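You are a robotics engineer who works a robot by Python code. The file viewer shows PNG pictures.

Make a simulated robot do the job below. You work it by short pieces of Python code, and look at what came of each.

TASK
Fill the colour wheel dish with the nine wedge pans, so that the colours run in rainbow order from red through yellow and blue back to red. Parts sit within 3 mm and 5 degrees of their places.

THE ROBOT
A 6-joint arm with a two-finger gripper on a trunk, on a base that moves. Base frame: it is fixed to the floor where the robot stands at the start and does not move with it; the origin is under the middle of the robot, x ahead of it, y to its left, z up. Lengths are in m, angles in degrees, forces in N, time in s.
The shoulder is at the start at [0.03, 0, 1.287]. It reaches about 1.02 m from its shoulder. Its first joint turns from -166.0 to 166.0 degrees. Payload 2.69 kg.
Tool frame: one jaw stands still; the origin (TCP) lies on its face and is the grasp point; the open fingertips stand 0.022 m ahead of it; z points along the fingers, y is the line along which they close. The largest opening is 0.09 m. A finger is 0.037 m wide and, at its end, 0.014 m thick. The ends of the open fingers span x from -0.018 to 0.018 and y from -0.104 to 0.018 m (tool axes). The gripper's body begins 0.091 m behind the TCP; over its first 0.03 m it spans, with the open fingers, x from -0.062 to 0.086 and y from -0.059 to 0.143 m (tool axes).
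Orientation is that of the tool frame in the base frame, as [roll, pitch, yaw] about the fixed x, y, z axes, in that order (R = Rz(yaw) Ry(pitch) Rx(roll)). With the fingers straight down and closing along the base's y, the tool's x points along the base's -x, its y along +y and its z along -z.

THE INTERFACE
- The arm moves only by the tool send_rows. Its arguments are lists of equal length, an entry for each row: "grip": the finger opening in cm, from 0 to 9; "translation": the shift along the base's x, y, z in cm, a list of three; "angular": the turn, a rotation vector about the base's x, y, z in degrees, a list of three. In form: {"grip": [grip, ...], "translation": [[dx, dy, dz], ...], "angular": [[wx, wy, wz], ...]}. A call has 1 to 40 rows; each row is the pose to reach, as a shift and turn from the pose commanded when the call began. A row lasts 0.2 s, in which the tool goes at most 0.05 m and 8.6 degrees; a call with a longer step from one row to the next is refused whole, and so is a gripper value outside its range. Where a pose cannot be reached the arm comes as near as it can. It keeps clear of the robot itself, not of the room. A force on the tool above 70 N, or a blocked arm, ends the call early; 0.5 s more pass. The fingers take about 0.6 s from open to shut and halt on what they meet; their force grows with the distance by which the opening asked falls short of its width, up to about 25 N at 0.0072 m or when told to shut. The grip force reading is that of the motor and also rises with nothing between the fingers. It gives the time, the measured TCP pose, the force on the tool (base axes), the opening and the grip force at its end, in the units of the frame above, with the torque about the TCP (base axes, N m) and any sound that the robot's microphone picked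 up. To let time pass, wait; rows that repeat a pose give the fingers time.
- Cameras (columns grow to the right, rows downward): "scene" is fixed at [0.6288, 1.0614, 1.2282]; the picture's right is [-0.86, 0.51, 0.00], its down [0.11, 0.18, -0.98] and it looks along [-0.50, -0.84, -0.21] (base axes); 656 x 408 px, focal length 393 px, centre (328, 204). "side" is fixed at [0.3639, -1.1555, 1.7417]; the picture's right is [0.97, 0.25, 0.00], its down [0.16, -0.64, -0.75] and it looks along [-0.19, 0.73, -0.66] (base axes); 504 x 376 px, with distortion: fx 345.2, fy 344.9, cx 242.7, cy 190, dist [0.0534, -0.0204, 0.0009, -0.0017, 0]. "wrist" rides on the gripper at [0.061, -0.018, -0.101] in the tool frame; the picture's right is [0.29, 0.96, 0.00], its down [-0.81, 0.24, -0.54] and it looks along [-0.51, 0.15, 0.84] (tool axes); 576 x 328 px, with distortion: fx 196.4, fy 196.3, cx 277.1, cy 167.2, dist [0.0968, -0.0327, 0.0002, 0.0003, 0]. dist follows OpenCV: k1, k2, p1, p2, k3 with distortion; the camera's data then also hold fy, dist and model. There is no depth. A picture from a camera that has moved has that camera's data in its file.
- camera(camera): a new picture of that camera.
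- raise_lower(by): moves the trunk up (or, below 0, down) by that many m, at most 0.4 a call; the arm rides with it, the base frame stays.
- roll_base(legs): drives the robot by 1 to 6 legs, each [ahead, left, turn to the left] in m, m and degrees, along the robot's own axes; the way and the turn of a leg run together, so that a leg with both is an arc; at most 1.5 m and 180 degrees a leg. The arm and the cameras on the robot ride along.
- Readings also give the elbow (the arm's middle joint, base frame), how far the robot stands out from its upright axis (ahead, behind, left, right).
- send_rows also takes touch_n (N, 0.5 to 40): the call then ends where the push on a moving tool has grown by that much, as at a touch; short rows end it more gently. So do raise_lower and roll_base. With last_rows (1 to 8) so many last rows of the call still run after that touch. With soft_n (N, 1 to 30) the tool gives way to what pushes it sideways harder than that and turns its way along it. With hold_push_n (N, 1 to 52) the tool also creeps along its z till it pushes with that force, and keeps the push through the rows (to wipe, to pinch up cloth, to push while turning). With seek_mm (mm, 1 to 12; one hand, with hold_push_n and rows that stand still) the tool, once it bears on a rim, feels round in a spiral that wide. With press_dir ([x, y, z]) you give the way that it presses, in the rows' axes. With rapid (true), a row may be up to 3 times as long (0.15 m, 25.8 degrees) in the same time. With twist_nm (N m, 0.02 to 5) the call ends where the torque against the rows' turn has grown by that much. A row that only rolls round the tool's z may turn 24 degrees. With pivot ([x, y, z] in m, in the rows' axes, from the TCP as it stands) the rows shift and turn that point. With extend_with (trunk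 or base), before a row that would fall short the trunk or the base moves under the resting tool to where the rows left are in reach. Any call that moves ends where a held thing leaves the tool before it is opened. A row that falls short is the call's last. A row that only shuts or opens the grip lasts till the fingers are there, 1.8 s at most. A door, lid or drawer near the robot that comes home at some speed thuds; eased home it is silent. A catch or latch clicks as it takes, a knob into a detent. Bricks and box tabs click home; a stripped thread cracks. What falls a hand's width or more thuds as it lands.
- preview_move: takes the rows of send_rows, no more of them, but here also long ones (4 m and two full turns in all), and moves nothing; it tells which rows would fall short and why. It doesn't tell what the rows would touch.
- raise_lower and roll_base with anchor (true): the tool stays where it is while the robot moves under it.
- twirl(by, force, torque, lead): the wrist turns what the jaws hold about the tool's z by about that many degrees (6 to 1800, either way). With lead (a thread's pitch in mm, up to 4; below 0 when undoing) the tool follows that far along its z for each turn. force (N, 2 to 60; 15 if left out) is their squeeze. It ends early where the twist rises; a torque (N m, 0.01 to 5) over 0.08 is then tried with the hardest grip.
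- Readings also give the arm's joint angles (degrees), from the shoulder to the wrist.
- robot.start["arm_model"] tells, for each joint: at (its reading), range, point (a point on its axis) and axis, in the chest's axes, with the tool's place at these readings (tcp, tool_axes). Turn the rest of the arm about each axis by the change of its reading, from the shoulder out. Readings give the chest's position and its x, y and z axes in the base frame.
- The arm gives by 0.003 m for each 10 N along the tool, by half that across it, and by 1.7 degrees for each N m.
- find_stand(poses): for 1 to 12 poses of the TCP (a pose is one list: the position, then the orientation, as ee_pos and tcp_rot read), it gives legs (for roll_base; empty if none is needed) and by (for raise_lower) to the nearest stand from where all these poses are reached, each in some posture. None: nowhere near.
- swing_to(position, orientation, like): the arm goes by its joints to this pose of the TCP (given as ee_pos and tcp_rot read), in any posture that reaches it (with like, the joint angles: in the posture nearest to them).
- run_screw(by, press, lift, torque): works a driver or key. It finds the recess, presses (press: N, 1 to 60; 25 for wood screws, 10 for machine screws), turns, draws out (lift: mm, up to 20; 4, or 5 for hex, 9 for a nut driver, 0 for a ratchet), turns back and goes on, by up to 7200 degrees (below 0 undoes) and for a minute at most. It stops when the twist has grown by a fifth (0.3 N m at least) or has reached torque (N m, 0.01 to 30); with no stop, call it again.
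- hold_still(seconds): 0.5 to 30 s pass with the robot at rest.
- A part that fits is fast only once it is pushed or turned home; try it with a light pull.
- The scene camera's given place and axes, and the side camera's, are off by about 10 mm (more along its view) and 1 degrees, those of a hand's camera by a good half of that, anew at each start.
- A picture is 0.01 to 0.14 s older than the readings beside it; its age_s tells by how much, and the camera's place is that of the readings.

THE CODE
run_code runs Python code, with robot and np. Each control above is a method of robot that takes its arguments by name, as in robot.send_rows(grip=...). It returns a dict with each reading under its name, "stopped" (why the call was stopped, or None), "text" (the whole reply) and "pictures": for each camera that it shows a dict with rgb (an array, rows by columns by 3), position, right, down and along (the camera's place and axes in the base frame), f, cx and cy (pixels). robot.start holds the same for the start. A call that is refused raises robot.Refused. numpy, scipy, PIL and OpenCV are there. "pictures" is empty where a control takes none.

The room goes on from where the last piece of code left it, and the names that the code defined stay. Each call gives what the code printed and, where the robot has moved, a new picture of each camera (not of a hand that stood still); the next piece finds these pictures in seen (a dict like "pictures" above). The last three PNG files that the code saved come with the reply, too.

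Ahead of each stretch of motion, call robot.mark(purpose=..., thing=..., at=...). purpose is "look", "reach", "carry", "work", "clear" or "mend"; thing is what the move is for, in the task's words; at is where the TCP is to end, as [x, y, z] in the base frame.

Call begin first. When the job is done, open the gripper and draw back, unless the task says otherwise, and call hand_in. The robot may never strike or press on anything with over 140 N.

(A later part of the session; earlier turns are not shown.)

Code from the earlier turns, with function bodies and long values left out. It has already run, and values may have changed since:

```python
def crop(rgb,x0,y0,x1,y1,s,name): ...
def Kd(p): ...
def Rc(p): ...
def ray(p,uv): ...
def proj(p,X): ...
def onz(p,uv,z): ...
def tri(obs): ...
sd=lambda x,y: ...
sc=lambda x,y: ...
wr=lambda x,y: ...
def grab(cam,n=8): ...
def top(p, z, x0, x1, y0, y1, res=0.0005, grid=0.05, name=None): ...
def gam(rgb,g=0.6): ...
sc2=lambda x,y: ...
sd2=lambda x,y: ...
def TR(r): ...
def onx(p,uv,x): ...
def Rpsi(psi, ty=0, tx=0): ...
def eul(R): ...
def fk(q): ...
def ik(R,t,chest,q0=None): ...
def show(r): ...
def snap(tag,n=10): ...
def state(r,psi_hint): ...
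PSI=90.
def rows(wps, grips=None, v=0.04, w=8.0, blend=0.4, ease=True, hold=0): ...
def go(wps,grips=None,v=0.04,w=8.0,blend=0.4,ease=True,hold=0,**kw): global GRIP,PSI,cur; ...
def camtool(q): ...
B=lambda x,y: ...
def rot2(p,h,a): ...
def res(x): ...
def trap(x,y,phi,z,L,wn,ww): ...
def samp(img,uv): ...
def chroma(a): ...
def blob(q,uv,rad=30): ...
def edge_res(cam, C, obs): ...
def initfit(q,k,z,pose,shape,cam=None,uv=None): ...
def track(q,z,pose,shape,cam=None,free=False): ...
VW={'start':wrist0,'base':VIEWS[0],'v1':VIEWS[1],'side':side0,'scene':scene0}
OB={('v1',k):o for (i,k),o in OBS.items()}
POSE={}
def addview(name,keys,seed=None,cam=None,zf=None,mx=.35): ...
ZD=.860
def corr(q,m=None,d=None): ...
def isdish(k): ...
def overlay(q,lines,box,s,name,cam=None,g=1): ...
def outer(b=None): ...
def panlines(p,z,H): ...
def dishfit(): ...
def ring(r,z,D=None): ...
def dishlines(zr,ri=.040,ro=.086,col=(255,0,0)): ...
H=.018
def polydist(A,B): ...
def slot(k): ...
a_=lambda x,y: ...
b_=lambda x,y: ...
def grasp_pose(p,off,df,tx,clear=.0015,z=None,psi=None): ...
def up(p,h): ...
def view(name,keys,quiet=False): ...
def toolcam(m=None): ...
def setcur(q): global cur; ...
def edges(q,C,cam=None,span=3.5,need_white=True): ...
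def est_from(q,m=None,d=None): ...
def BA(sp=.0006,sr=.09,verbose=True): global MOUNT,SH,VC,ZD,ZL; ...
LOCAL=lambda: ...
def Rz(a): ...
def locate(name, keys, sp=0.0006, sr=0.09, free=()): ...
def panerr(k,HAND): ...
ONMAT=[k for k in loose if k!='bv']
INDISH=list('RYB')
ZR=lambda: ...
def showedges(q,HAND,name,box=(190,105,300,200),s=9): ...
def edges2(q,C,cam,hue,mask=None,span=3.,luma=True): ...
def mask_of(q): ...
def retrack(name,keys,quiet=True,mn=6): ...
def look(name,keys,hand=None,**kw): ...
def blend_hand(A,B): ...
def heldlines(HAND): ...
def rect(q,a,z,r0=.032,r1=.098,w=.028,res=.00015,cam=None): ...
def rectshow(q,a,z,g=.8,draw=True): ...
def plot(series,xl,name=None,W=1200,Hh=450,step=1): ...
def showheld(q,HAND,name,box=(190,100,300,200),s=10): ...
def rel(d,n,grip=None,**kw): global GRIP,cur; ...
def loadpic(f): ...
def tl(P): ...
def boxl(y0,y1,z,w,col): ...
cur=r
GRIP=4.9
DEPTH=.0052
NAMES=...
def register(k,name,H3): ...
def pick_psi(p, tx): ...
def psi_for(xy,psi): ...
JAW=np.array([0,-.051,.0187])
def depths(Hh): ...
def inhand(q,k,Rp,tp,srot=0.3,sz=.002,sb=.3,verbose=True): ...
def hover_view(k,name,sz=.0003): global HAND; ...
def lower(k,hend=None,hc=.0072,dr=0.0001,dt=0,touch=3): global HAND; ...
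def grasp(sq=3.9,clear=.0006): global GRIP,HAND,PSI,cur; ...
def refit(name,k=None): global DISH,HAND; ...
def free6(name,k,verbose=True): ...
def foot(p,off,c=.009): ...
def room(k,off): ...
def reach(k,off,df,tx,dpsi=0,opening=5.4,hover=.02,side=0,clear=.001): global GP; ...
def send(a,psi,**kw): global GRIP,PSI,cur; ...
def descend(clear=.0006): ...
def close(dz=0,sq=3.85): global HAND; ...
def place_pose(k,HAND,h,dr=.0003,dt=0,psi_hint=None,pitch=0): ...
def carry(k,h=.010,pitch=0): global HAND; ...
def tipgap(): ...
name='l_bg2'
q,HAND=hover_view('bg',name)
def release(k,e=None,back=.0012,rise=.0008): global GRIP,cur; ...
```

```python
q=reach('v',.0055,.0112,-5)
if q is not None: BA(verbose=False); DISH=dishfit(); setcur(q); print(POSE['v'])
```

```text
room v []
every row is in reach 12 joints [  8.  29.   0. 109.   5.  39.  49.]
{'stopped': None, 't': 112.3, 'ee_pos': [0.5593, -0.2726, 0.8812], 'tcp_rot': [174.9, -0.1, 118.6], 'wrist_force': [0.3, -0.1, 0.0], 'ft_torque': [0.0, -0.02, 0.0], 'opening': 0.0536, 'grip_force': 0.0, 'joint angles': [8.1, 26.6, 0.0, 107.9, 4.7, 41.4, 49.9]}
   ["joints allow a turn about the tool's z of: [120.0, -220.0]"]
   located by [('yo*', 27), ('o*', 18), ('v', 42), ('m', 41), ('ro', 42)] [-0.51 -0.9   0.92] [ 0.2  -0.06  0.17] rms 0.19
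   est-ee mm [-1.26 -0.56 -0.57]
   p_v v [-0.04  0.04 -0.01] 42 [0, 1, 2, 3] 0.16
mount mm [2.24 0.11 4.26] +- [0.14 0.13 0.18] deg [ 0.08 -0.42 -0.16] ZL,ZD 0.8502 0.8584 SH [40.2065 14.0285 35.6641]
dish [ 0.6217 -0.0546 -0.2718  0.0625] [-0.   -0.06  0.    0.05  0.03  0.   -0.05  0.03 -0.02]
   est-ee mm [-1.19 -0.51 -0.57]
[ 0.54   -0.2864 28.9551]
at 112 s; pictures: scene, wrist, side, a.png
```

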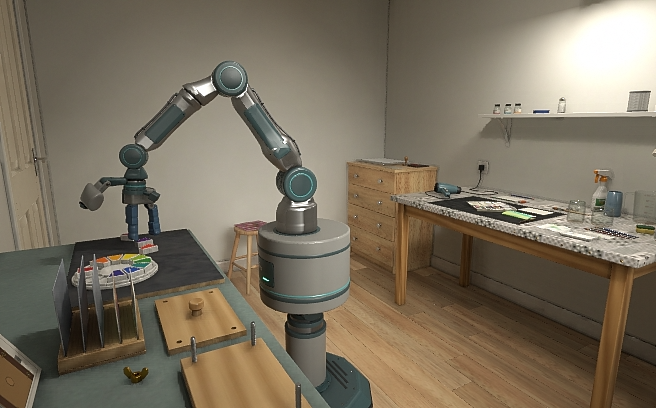

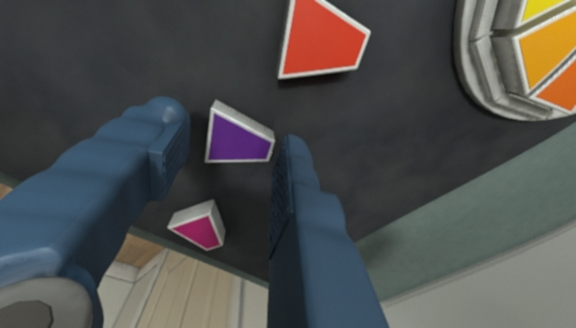

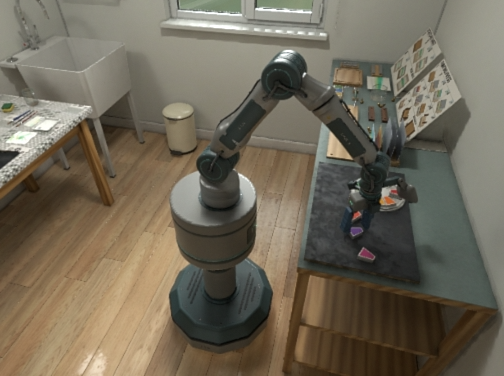

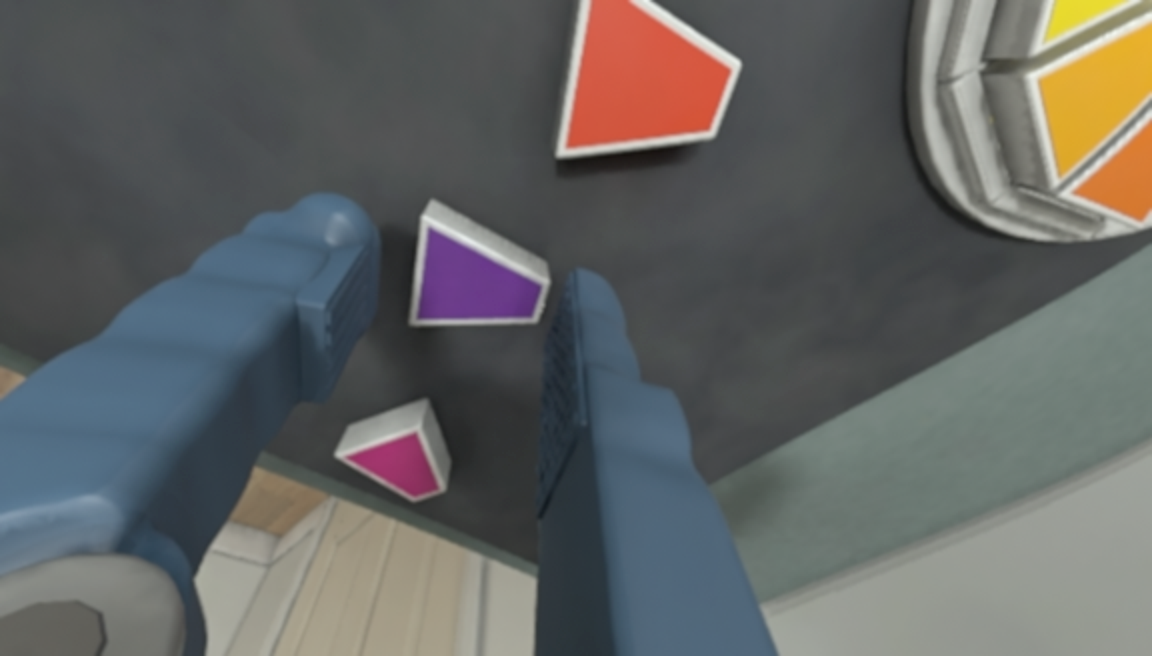

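```python
q=grasp()
ok=.042<cur['opening']<.046 and cur['grip_force']>8
if ok:
    q=carry('v')
    if q is not None: refit('h_v','v')
```

```text
{'stopped': None, 't': 114.8, 'ee_pos': [0.5568, -0.2702, 0.8632], 'tcp_rot': [175.3, 0.1, 118.8], 'wrist_force': [0.5, -1.3, 2.1], 'ft_torque': [-0.02, -0.02, 0.0], 'opening': 0.0434, 'grip_force': 16.5, 'joint angles': [7.7, 28.1, 0.0, 108.7, 4.1, 39.3, 50.4]}
   ['mean force: [0.13, -0.14, 0.56]', "joints allow a turn about the tool's z of: [120.0, -220.0]"]
   located by [('m', 41), ('ro', 44)] [ 0.37 -0.16 -0.74] [-0.16 -0.02  0.06] rms 0.12
   est-ee mm [-0.24 -1.1  -1.  ]
   in hand: shift mm [ 0.6   0.23 -0.12] turn [ 0.17  0.07 -0.18] bias 0.12 n 43 [0, 1, 2, 3] rms 0.1 inner top edge [-4.7  0.8 12.1]
   pan now at [0.77 1.12 0.13] [ 0.17  0.07 -0.18]
   tip depth under the pan top: fixed 10.0 moving 10.8 mm
every row is in reach 30 joints [ -18.   45.    0.   75.   -3.   64. -131.]
{'stopped': None, 't': 121.3, 'ee_pos': [0.6502, -0.019, 0.8797], 'tcp_rot': [175.0, 0.3, -29.9], 'wrist_force': [0.2, -0.9, -0.6], 'ft_torque': [-0.03, 0.06, 0.03], 'opening': 0.0434, 'grip_force': 16.0, 'joint angles': [-18.2, 44.9, 0.0, 74.3, -3.5, 64.6, -130.0]}
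   ["joints allow a turn about the tool's z of: [300.0, -40.0]"]
   state [  0.6502  -0.019    0.8797 240.1262  -0.3011  -4.9999] rows 30
   located by [('R', 45), ('Y', 42), ('B', 21), ('bv*', 23), ('yg*', 41), ('yo*', 42), ('o*', 42), ('ro', 39)] [-0.19  0.88 -0.31] [-0.01 -0.25  0.09] rms 0.23
   est-ee mm [-1.6   0.64 -0.12]
   in hand: shift mm [-0.07 -0.06 -0.  ] turn [-0.08  0.01 -0.18] bias 0.1 n 42 [0, 1, 2, 3] rms 0.19 inner top edge [-4.8  0.8 12.1]
   pan bottom vs seat: inward -2.71 sideways 0.19 up 9.14 mm; roll,pitch,yaw [ 0.22 -0.36 -0.02]
mount mm [2.17 0.12 4.29] +- [0.14 0.13 0.18] deg [ 0.09 -0.41 -0.16] ZL,ZD 0.8502 0.8584 SH [40.2009 14.0223 35.6549]
   h_v R [-0.08 -0.04 -0.07] 45 [0, 1, 2, 3] 0.1
   h_v Y [-0.1  -0.09  0.21] 42 [0, 1, 2, 3] 0.16
   h_v B [-0.25 -0.05  0.08] 21 [2, 3] 0.05
   h_v bv* [ 0.33 -0.05  0.3 ] 23 [1, 2] 0.08
   h_v yg* [-0.21  0.1  -0.02] 41 [0, 1, 2, 3] 0.09
   h_v yo* [0.31 0.07 0.01] 42 [0, 1, 2, 3] 0.21
   h_v o* [ 0.12 -0.01 -0.13] 42 [0, 1, 2, 3] 0.15
dish [ 0.6217 -0.0547 -0.2768  0.0624] [ 0.01 -0.05 -0.    0.04  0.04  0.01 -0.05  0.02 -0.02]
   est-ee mm [-1.6   0.49 -0.11]
   in hand: shift mm [-0.03 -0.02 -0.  ] turn [-0.06  0.01  0.  ] bias 0.11 n 42 [0, 1, 2, 3] rms 0.19 inner top edge [-4.8  0.8 12.1]
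   pan bottom vs seat: inward -2.72 sideways 0.17 up 9.12 mm; roll,pitch,yaw [ 0.13 -0.35 -0.01]
at 121 s; pictures: scene, wrist, side, c.png, a.png
```

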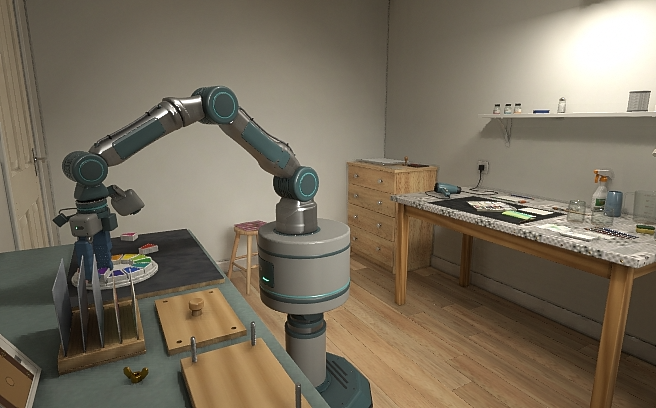

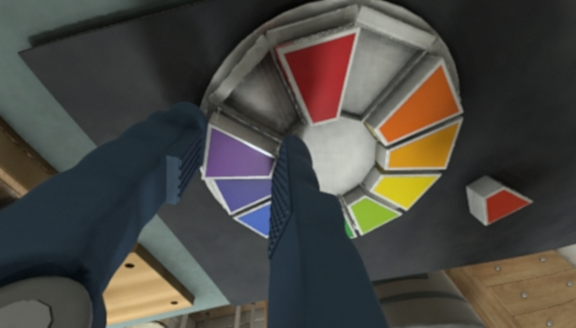

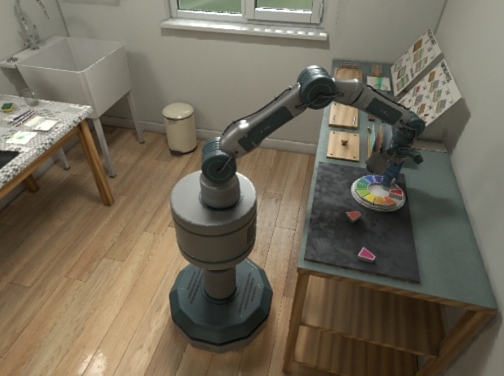

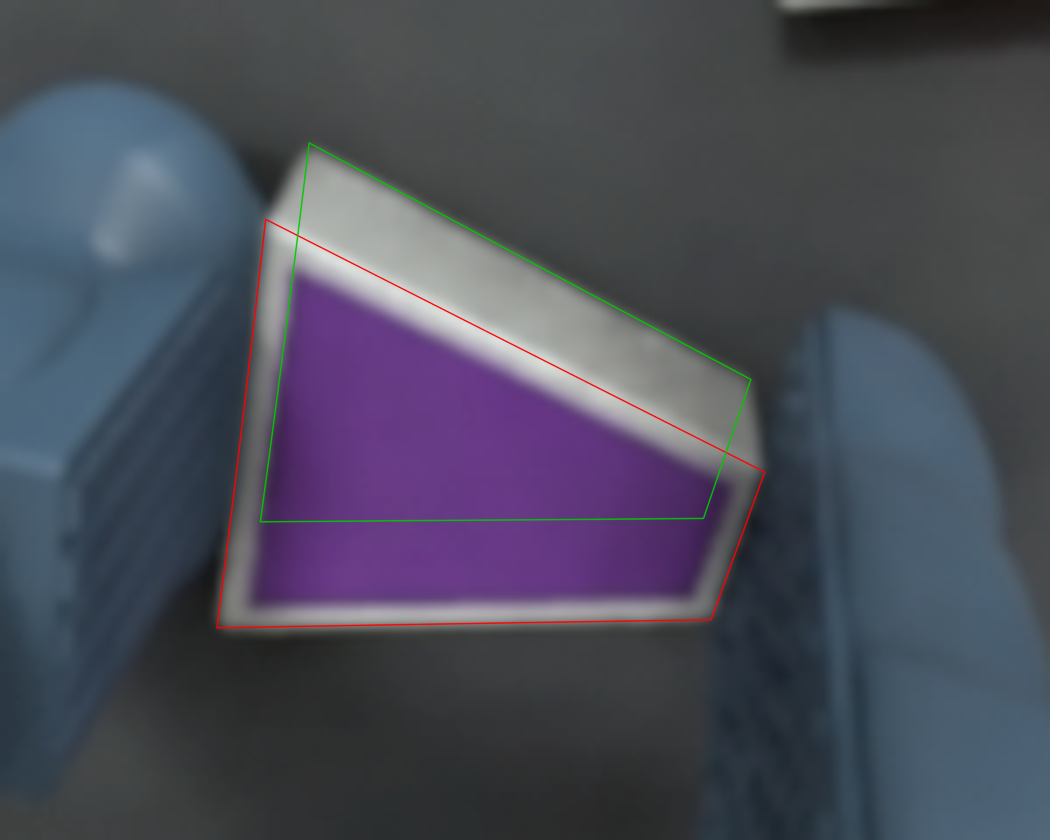

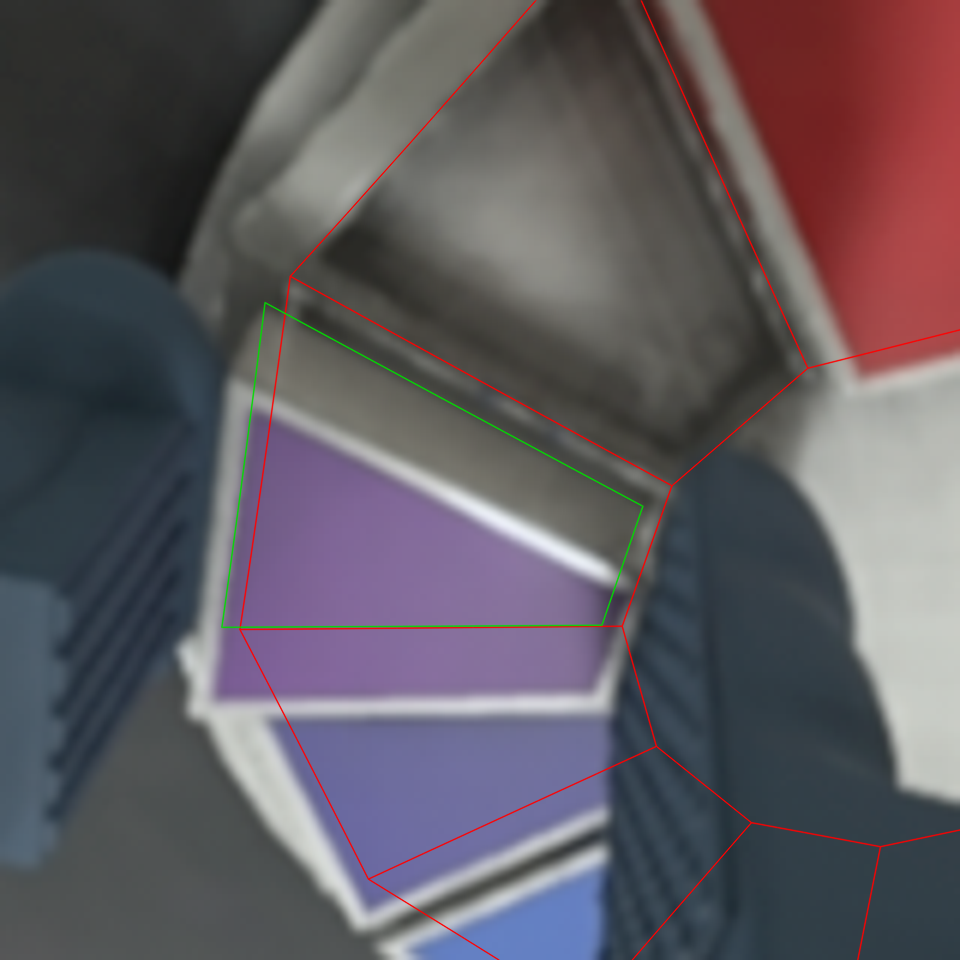

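```python
def align(k,h,dr=.0002,dt=0):
    global HAND
    s0=state(cur,PSI); s=slot(k); R,t=TR(cur); b=HAND[1]-HAND[0]@[0,0,H]
    go([np.r_[np.r_[s[:2],ZD-H+h]+Rz(s[2])@[dr,dt,0]-R@b,s0[3:]]],v=.002,w=1,ease=False)
    name='a_%s_%d'%(k,len(VW)); q,HAND=hover_view(k,name)
    for key in [x for x in OB if x[0]==name]: del OB[key]
align('v',.0072)
e=lower('v',hend=.0008,hc=.0062,dr=.0002)
if e[2]<.0036: release('v',e)
```

```text
{'stopped': None, 't': 122.6, 'ee_pos': [0.6474, -0.0217, 0.8782], 'tcp_rot': [175.0, 0.3, -30.0], 'wrist_force': [-0.3, 0.4, -1.4], 'ft_torque': [0.0, -0.02, -0.02], 'opening': 0.0434, 'grip_force': 16.2, 'joint angles': [-18.1, 44.6, 0.0, 75.1, -3.5, 64.1, -130.1]}
   ["joints allow a turn about the tool's z of: [300.0, -40.0]"]
   state [  0.6474  -0.0217   0.8782 240.0262  -0.3011  -4.9999] rows 2
   located by [('R', 45), ('Y', 42), ('B', 23), ('bv*', 24), ('yg*', 42), ('yo*', 42), ('o*', 42), ('ro', 40)] [-1.24  0.32  1.27] [-0.03 -0.23  0.12] rms 0.21
   est-ee mm [-0.97  0.43  0.08]
   in hand: shift mm [ 0.04  0.02 -0.05] turn [ 0.   -0.03  0.04] bias 0.12 n 41 [0, 1, 2, 3] rms 0.18 inner top edge [-4.8  0.8 12. ]
   pan bottom vs seat: inward 0.76 sideways -0.24 up 7.88 mm; roll,pitch,yaw [ 0.13 -0.35 -0.06]
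   tip depth under the pan top: fixed 10.0 moving 10.9 mm
{'stopped': "stopped in row 5: the force on the tool changed by as much as was asked; the commanded pose now lies on the row's line, as far along as the tool got", 't': 124.2, 'ee_pos': [0.6477, -0.021, 0.8742], 'tcp_rot': [175.0, 0.1, -30.2], 'wrist_force': [3.0, 0.1, -1.5], 'ft_torque': [-0.04, -0.03, -0.13], 'opening': 0.0434, 'grip_force': 16.6, 'joint angles': [-18.2, 44.7, 0.0, 75.5, -3.6, 63.4, -129.7]}
   ["joints allow a turn about the tool's z of: [300.0, -40.0]", "stopped in row 5: the force on the tool changed by as much as was asked; the commanded pose now lies on the row's line, as far along as the tool got"]
   state [  0.6477  -0.021    0.8742 239.8087  -0.1004  -5.    ] rows 5
   located by [('R', 45), ('Y', 43), ('B', 22), ('bv*', 34), ('yg*', 43), ('yo*', 42), ('o*', 42), ('ro', 41)] [-0.06  0.75  0.56] [-0.1  -0.07  0.02] rms 0.2
   est-ee mm [-1.06  0.49 -0.02]
   in hand: shift mm [-0.01 -0.06  0.04] turn [-0.12 -0.03  0.06] bias 0.16 n 40 [0, 1, 2, 3] rms 0.17 inner top edge [-4.8  0.7 12. ]
   pan bottom vs seat: inward -0.08 sideways -0.33 up 3.73 mm; roll,pitch,yaw [ 0.18 -0.37 -0.23]
at 124 s; pictures: scene, wrist, side, a.png
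```

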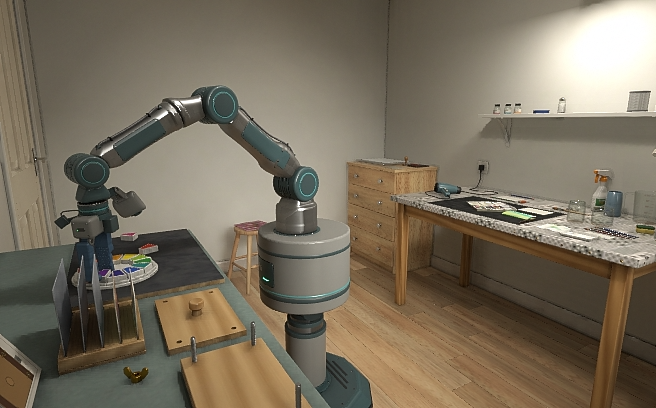

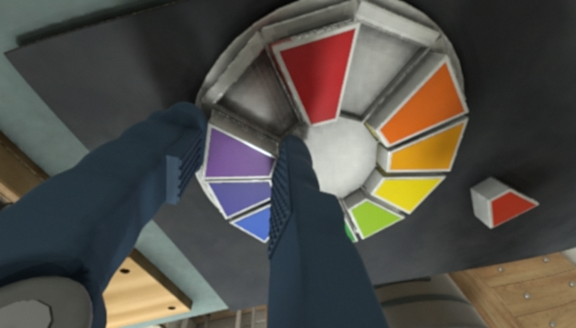

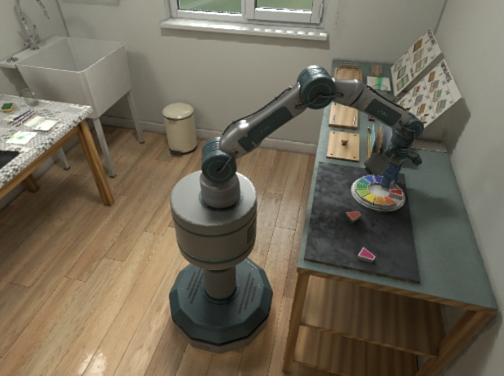

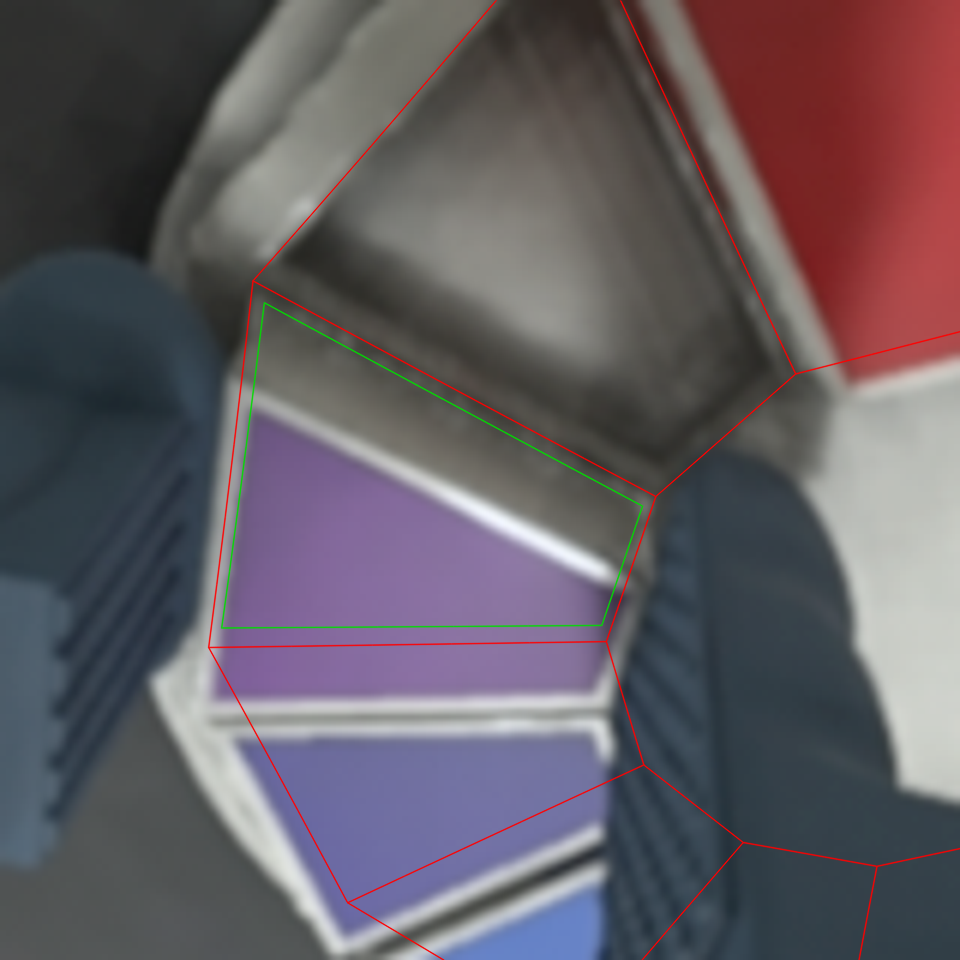

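```python
Rs=Rz(PSI); d1=Rs@[-.0002,.0011,0]
tr=[[float(x) for x in (d1+[0,0,dz])*100] for dz in(-.0002,-.0014,-.0026)]
send(dict(grip=[GRIP]*3,translation=tr,angular=[[0,0,0]]*3),PSI)
name='l_v3'; q,HAND=hover_view('v',name); e=panerr('v',HAND)
for key in [x for x in OB if x[0]==name]: del OB[key]
if e[2]<.0036: release('v',e)
```

```text
{'stopped': None, 't': 125.1, 'ee_pos': [0.6487, -0.0206, 0.8725], 'tcp_rot': [174.9, 0.3, -30.1], 'wrist_force': [0.6, 0.8, -1.2], 'ft_torque': [0.0, 0.05, 0.0], 'opening': 0.0434, 'grip_force': 16.4, 'joint angles': [-18.1, 45.2, 0.0, 75.0, -3.5, 63.6, -130.1]}
   ["joints allow a turn about the tool's z of: [300.0, -40.0]"]
   located by [('R', 45), ('Y', 43), ('B', 22), ('bv*', 35), ('yg*', 43), ('yo*', 42), ('o*', 42), ('ro', 40)] [ 0.14  0.22 -0.17] [-0.11 -0.15 -0.04] rms 0.21
   est-ee mm [-1.58  0.12 -0.08]
   in hand: shift mm [-0.04 -0.    0.05] turn [-0.12 -0.01 -0.06] bias 0.16 n 42 [0, 1, 2, 3] rms 0.19 inner top edge [-4.8  0.7 12.1]
   pan bottom vs seat: inward -0.30 sideways -0.19 up 1.91 mm; roll,pitch,yaw [-0.16 -0.44 -0.08]
   pan bottom vs seat: inward -0.30 sideways -0.19 up 1.91 mm; roll,pitch,yaw [-0.16 -0.44 -0.08]
{'stopped': None, 't': 126.4, 'ee_pos': [0.6471, -0.0226, 0.873], 'tcp_rot': [174.7, 0.4, -30.0], 'wrist_force': [-0.5, -0.7, -0.4], 'ft_torque': [0.03, -0.03, -0.02], 'opening': 0.0481, 'grip_force': 0.1, 'joint angles': [-18.1, 45.1, 0.0, 75.2, -3.6, 63.8, -130.1]}
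   ["joints allow a turn about the tool's z of: [300.0, -40.0]"]
   located by [('R', 45), ('Y', 43), ('B', 22), ('bv*', 36), ('yg*', 43), ('yo*', 42), ('o*', 42), ('ro', 39)] [ 1.39  1.45 -0.04] [-0.08 -0.29  0.05] rms 0.22
   est-ee mm [ 0.09  1.2  -0.56]
   in hand: shift mm [ 0.17 -0.47 -0.68] turn [0.22 0.05 0.04] bias 0.19 n 43 [0, 1, 2, 3] rms 0.12 inner top edge [-5.  -0.3 13.5]
   pan bottom vs seat: inward -0.55 sideways 0.24 up 0.64 mm; roll,pitch,yaw [0.22 0.05 0.04]
   placed v [-0.53 -0.23] mm 0.06 deg
at 126 s; pictures: scene, wrist, side, a.png, b.png
```

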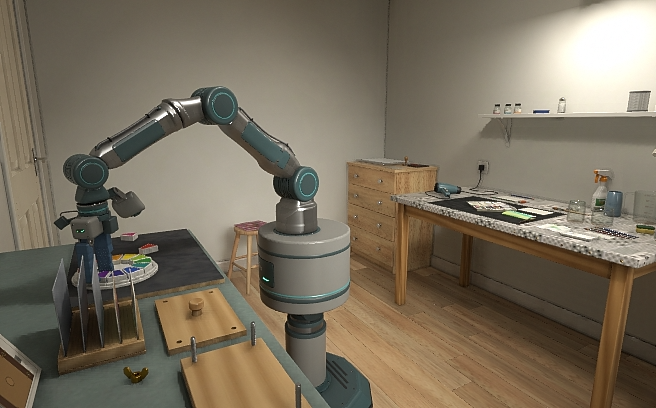

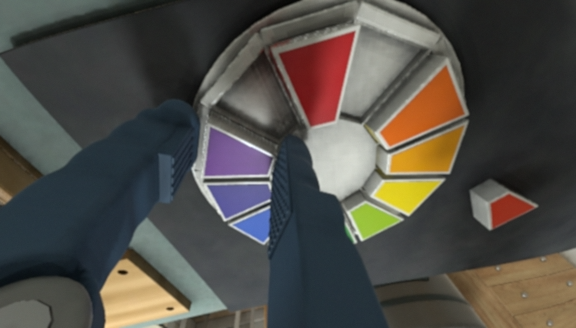

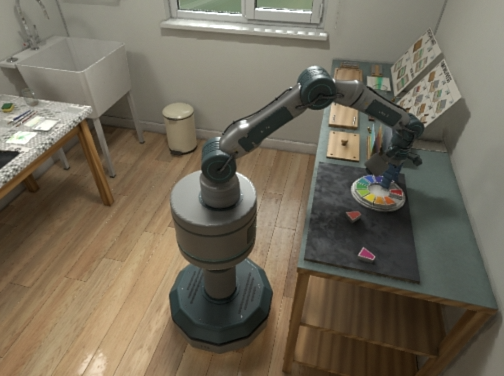

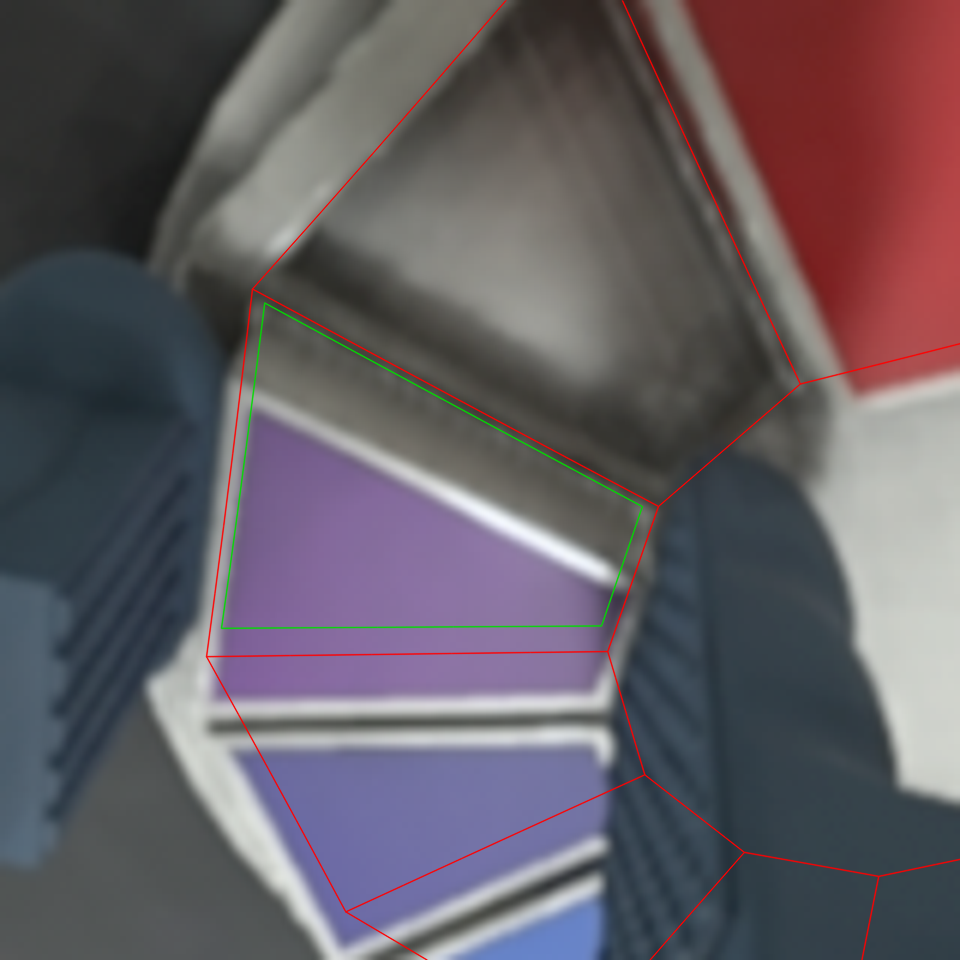

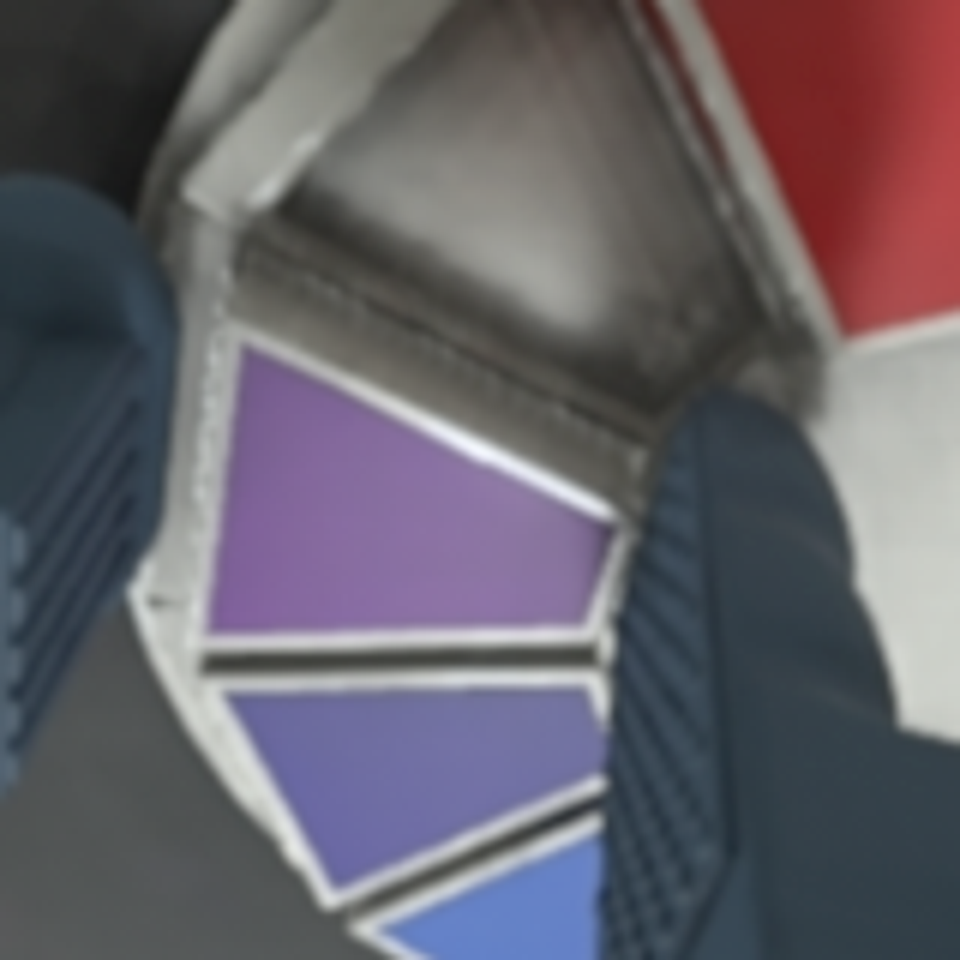

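```python
q=reach('ro',0,.0043,-14,opening=5.4,hover=.018,side=.0003)
if q is not None: BA(verbose=False); DISH=dishfit(); setcur(q); print(POSE['ro'])
```

```text
room ro []
every row is in reach 30 joints [  3.  24.   0. 116.  18.  30.  37.]
{'stopped': None, 't': 133.4, 'ee_pos': [0.5508, -0.1988, 0.8853], 'tcp_rot': [166.3, 0.0, 125.7], 'wrist_force': [-0.1, 0.7, -0.3], 'ft_torque': [0.01, 0.03, 0.01], 'opening': 0.0531, 'grip_force': 0.0, 'joint angles': [2.6, 22.3, 0.0, 115.4, 15.9, 32.2, 39.3]}
   ["joints allow a turn about the tool's z of: [130.0, -210.0]"]
   located by [('R', 42), ('Y', 44), ('yg*', 45), ('yo*', 40), ('g*', 19), ('o*', 38), ('v*', 29), ('m', 38), ('ro', 42)] [ 0.15 -0.45  0.68] [0.11 0.13 0.07] rms 0.18
   est-ee mm [-0.9  -0.36 -0.09]
   p_ro ro [0.07 0.08 0.07] 42 [0, 1, 2, 3] 0.15
mount mm [2.13 0.07 4.29] +- [0.13 0.13 0.18] deg [ 0.09 -0.39 -0.16] ZL,ZD 0.8502 0.8584 SH [40.1897 14.0114 35.6436]
dish [ 0.6216 -0.0548 -0.2703  0.0624] [ 0.01 -0.04 -0.01  0.03  0.03  0.01 -0.03  0.01 -0.01]
   est-ee mm [-0.87 -0.37 -0.15]
[ 0.5342 -0.2088 35.5268]
at 133 s; pictures: scene, wrist, side, a.png
```

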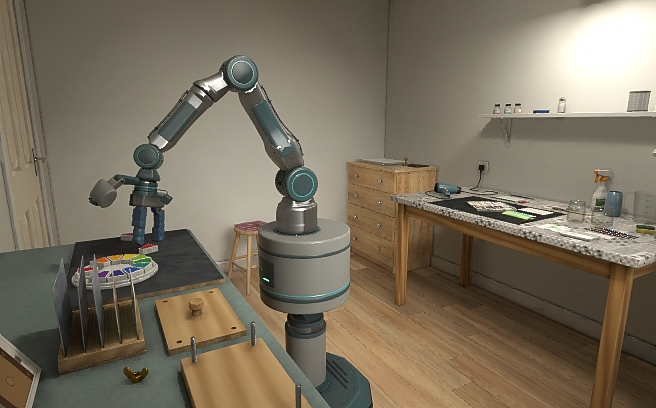

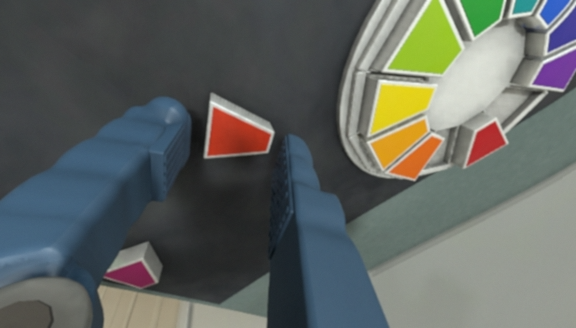

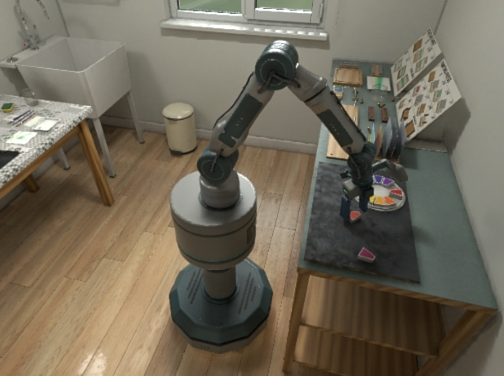

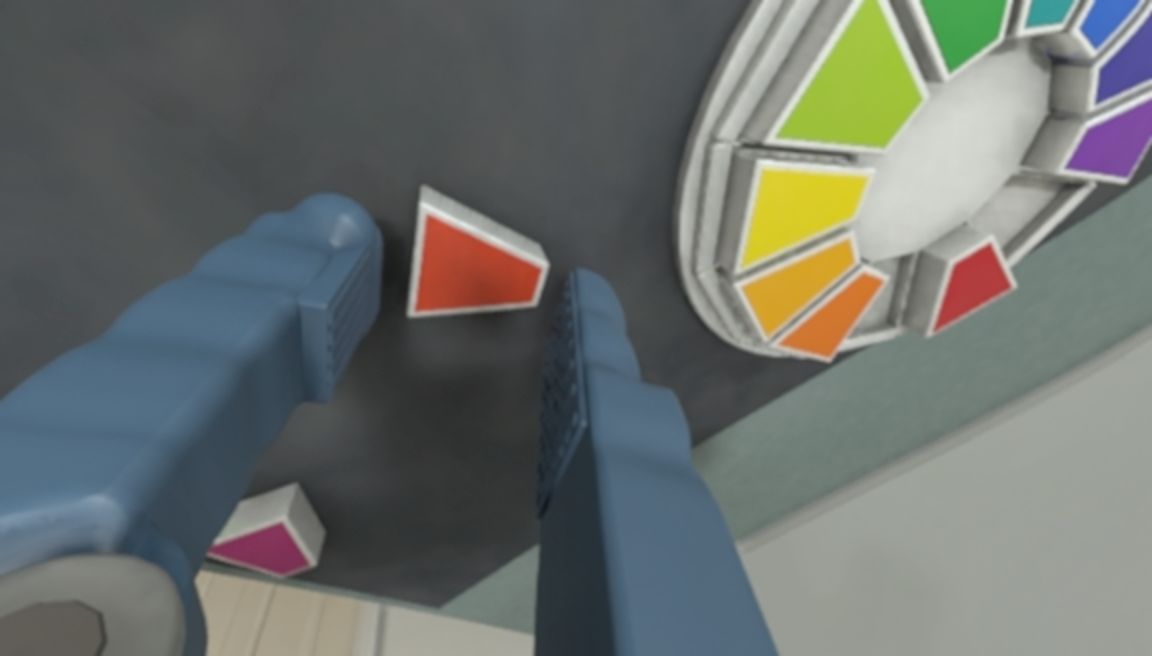

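```python
df=descend()
q=close(dz=(df-.0042)*.6 if not .0034<df<.0052 else 0)
df,dm=depths(HAND)
ok=.042<cur['opening']<.046 and cur['grip_force']>8 and .003<df<.0062
if ok:
    q=carry('ro',h=.011,pitch=2.7)
    if q is not None: refit('h_ro','ro'); tipgap()
```

```text
{'stopped': None, 't': 135.2, 'ee_pos': [0.5505, -0.1976, 0.8681], 'tcp_rot': [166.0, 0.0, 125.6], 'wrist_force': [0.5, 0.0, 0.3], 'ft_torque': [0.02, 0.05, 0.0], 'opening': 0.0498, 'grip_force': 0.1, 'joint angles': [2.5, 24.0, 0.0, 116.2, 17.5, 29.7, 37.6]}
   ["joints allow a turn about the tool's z of: [130.0, -210.0]"]
   located by [('R', 41), ('Y', 45), ('yg*', 46), ('yo*', 40), ('g*', 22), ('o*', 39), ('v*', 13), ('m', 36), ('ro', 43)] [-1.12 -0.42  0.41] [ 0.09 -0.31 -0.05] rms 0.2
   est-ee mm [-1.79 -0.47 -0.15]
   inner top edge [-0.3 -0.1 18.3]
   tip depth under the pan top: fixed 3.6 moving 12.9 mm
{'stopped': None, 't': 136.6, 'ee_pos': [0.5493, -0.1979, 0.8683], 'tcp_rot': [166.0, 0.3, 125.6], 'wrist_force': [0.4, 0.3, 0.2], 'ft_torque': [-0.04, -0.01, -0.02], 'opening': 0.0439, 'grip_force': 14.4, 'joint angles': [2.4, 23.8, 0.0, 116.5, 17.1, 29.3, 37.9]}
   ['mean force: [0.05, -0.02, -0.14]', "joints allow a turn about the tool's z of: [130.0, -210.0]"]
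   located by [('R', 42), ('Y', 45), ('yg*', 46), ('yo*', 40), ('g*', 21), ('o*', 39), ('v*', 12), ('m', 34)] [-0.31 -0.15  0.96] [ 0.01 -0.   -0.14] rms 0.19
   est-ee mm [-0.18 -0.24 -0.7 ]
   in hand: shift mm [ 0.18 -0.01 -0.14] turn [-0.24  0.1  -0.09] bias -0.03 n 43 [0, 1, 2, 3] rms 0.09 inner top edge [ 0.3  0.7 18. ]
   pan now at [0.68 0.71 0.13] [-0.24  0.1  -0.09]
   tip depth under the pan top: fixed 4.1 moving 13.2 mm
   tip depth under the pan top: fixed 4.1 moving 13.2 mm
every row is in reach 18 joints [ -8.  51.   0.  64.  11.  79. -55.]
{'stopped': None, 't': 140.7, 'ee_pos': [0.662, -0.0762, 0.887], 'tcp_rot': [163.3, -0.1, -120.1], 'wrist_force': [-0.3, -0.3, -1.5], 'ft_torque': [0.02, 0.02, 0.03], 'opening': 0.0439, 'grip_force': 14.7, 'joint angles': [-8.1, 50.3, 0.0, 64.1, 10.4, 78.9, -54.7]}
   ["joints allow a turn about the tool's z of: [220.0, -110.0]"]
   state [  0.662   -0.0762   0.887  149.87     0.1044 -16.7   ] rows 18
   located by [('R', 26), ('Y', 42), ('B', 30), ('yg*', 41), ('yo*', 44), ('g*', 42), ('o*', 44), ('bg*', 41)] [ 0.09 -0.95 -0.73] [-0.    0.11 -0.07] rms 0.26
   est-ee mm [-0.2  -0.14 -0.3 ]
   in hand: shift mm [-0.05  0.03  0.03] turn [-0.06  0.03  0.3 ] bias -0.1 n 41 [0, 1, 2, 3] rms 0.12 inner top edge [ 0.3  0.7 18. ]
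   pan bottom vs seat: inward 1.33 sideways -1.29 up 10.23 mm; roll,pitch,yaw [ 0.18 -2.77  0.3 ]
mount mm [2.15 0.01 4.25] +- [0.13 0.12 0.18] deg [ 0.08 -0.38 -0.16] ZL,ZD 0.8502 0.8583 SH [40.1952 14.0281 35.6594]
   h_ro R [-0.15  0.01 -0.04] 26 [0, 1, 2] 0.07
   h_ro Y [-0.16  0.1   0.07] 42 [0, 1, 2, 3] 0.25
   h_ro B [-0.12  0.27  0.22] 30 [0, 1, 2, 3] 0.21
   h_ro yg* [ 0.13 -0.16 -0.19] 41 [0, 1, 2, 3] 0.18
   h_ro yo* [ 0.2   0.03 -0.12] 44 [0, 1, 2, 3] 0.17
   h_ro g* [ 0.08  0.1  -0.03] 42 [0, 1, 2, 3] 0.27
   h_ro o* [-0.08 -0.06 -0.05] 44 [0, 1, 2, 3] 0.17
   h_ro bg* [-0.18  0.14  0.22] 41 [0, 1, 2, 3] 0.22
dish [ 0.6217 -0.0547 -0.2578  0.0624] [ 0.01 -0.03 -0.01  0.01  0.02  0.   -0.02  0.   -0.01]
   est-ee mm [-0.22 -0.02 -0.36]
   in hand: shift mm [-0.   -0.05 -0.  ] turn [-0.03  0.01 -0.  ] bias -0.1 n 41 [0, 1, 2, 3] rms 0.12 inner top edge [ 0.3  0.7 18. ]
   pan bottom vs seat: inward 1.37 sideways -1.34 up 10.16 mm; roll,pitch,yaw [ 0.14 -2.79  0.31]
   fixed tip over neighbours 7.5, moving jaw over rim 8.4, bottom corners over floor [11.3 11.2  9.   9.1]
at 141 s; pictures: scene, wrist, side, c.png, a.png
```

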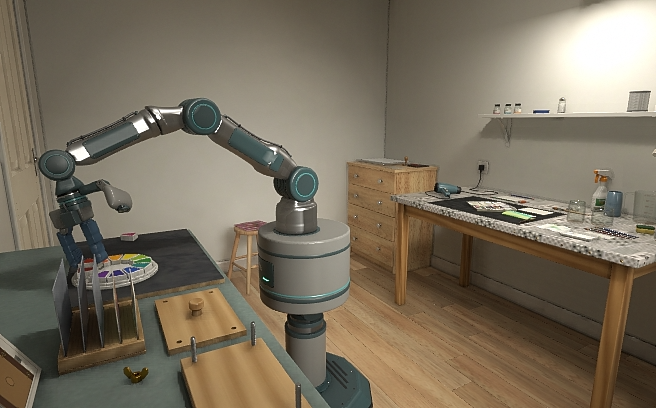

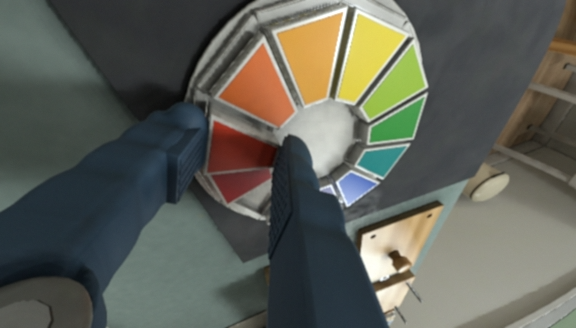

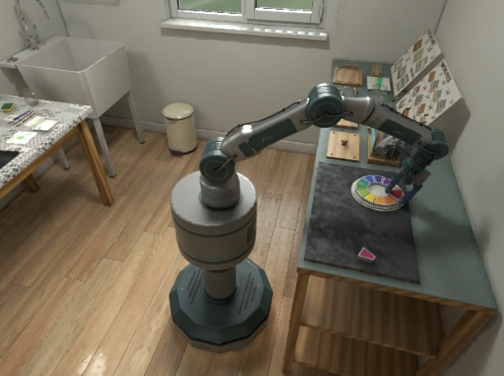

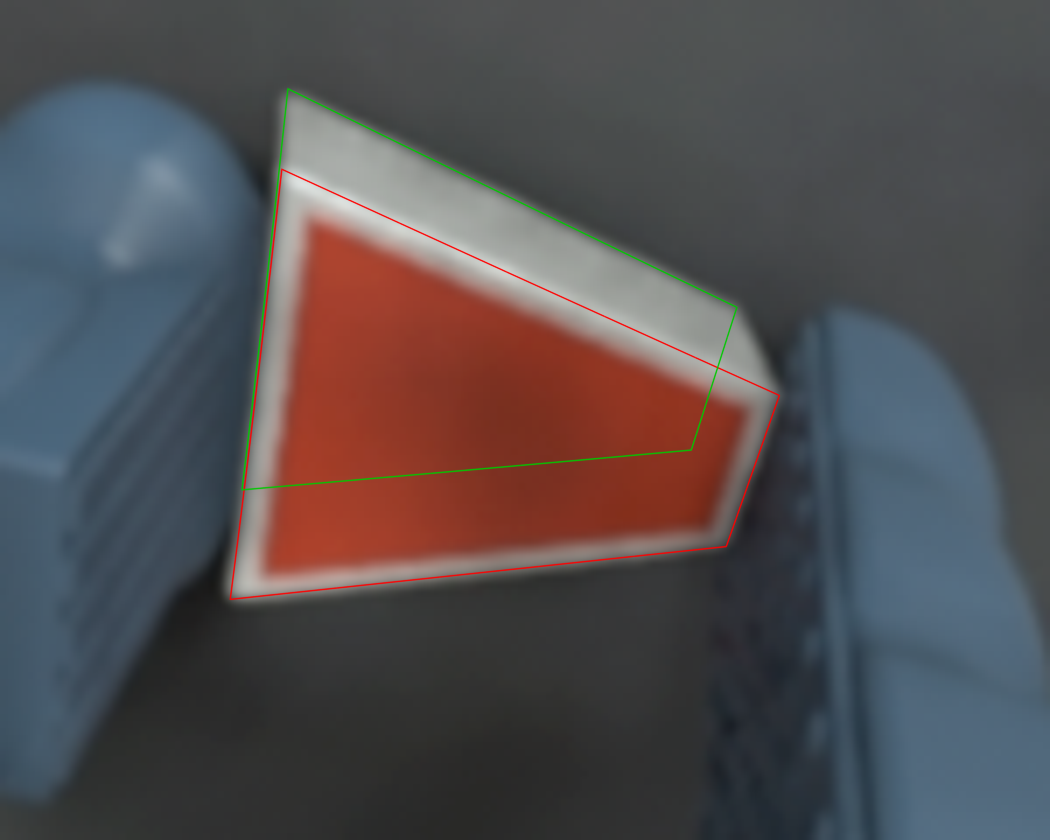

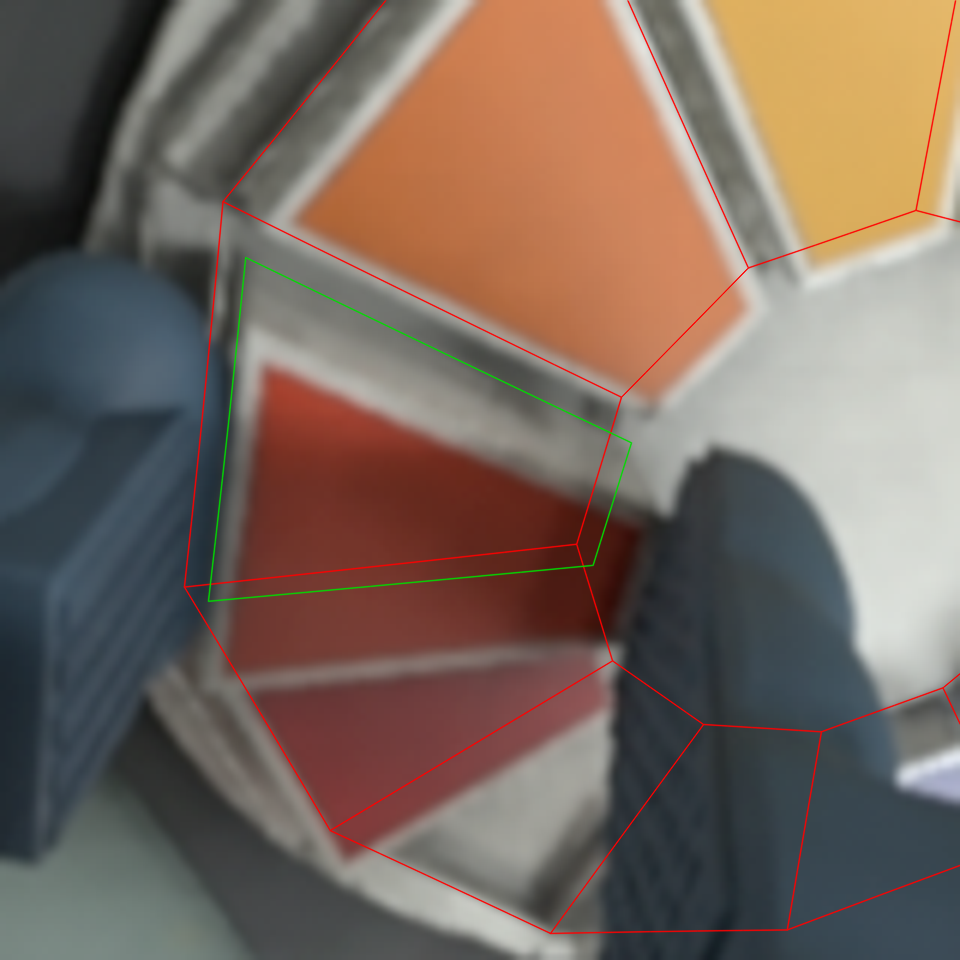

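```python
e=lower('ro',hend=.0030,hc=.0082,dr=.0003,dt=-.0002,touch=3); tipgap()
```

```text
tip depth under the pan top: fixed 4.0 moving 13.2 mm
{'stopped': None, 't': 142.2, 'ee_pos': [0.6614, -0.0778, 0.8805], 'tcp_rot': [163.3, -0.2, -120.1], 'wrist_force': [-0.2, 0.3, -0.1], 'ft_torque': [0.0, -0.01, -0.03], 'opening': 0.0439, 'grip_force': 15.0, 'joint angles': [-8.0, 50.6, 0.0, 64.6, 10.4, 78.1, -54.9]}
   ["joints allow a turn about the tool's z of: [220.0, -110.0]"]
   state [  0.6614  -0.0778   0.8805 149.84     0.2088 -16.6999] rows 5
   located by [('R', 31), ('Y', 42), ('B', 29), ('yg*', 41), ('yo*', 44), ('g*', 42), ('o*', 38), ('bg*', 41)] [0.71 1.33 0.11] [-0.04  0.01 -0.19] rms 0.26
   est-ee mm [ 0.12  0.18 -0.64]
   in hand: shift mm [-0.01 -0.05  0.03] turn [-0.05  0.07 -0.07] bias -0.05 n 38 [0, 1, 2, 3] rms 0.11 inner top edge [ 0.3  0.6 18.1]
   pan bottom vs seat: inward 0.79 sideways -0.02 up 3.36 mm; roll,pitch,yaw [ 0.05 -2.65  0.14]
   fixed tip over neighbours 0.7, moving jaw over rim 1.7, bottom corners over floor [4.4 4.4 2.3 2.3]
at 142 s; pictures: scene, wrist, side, a.png
```

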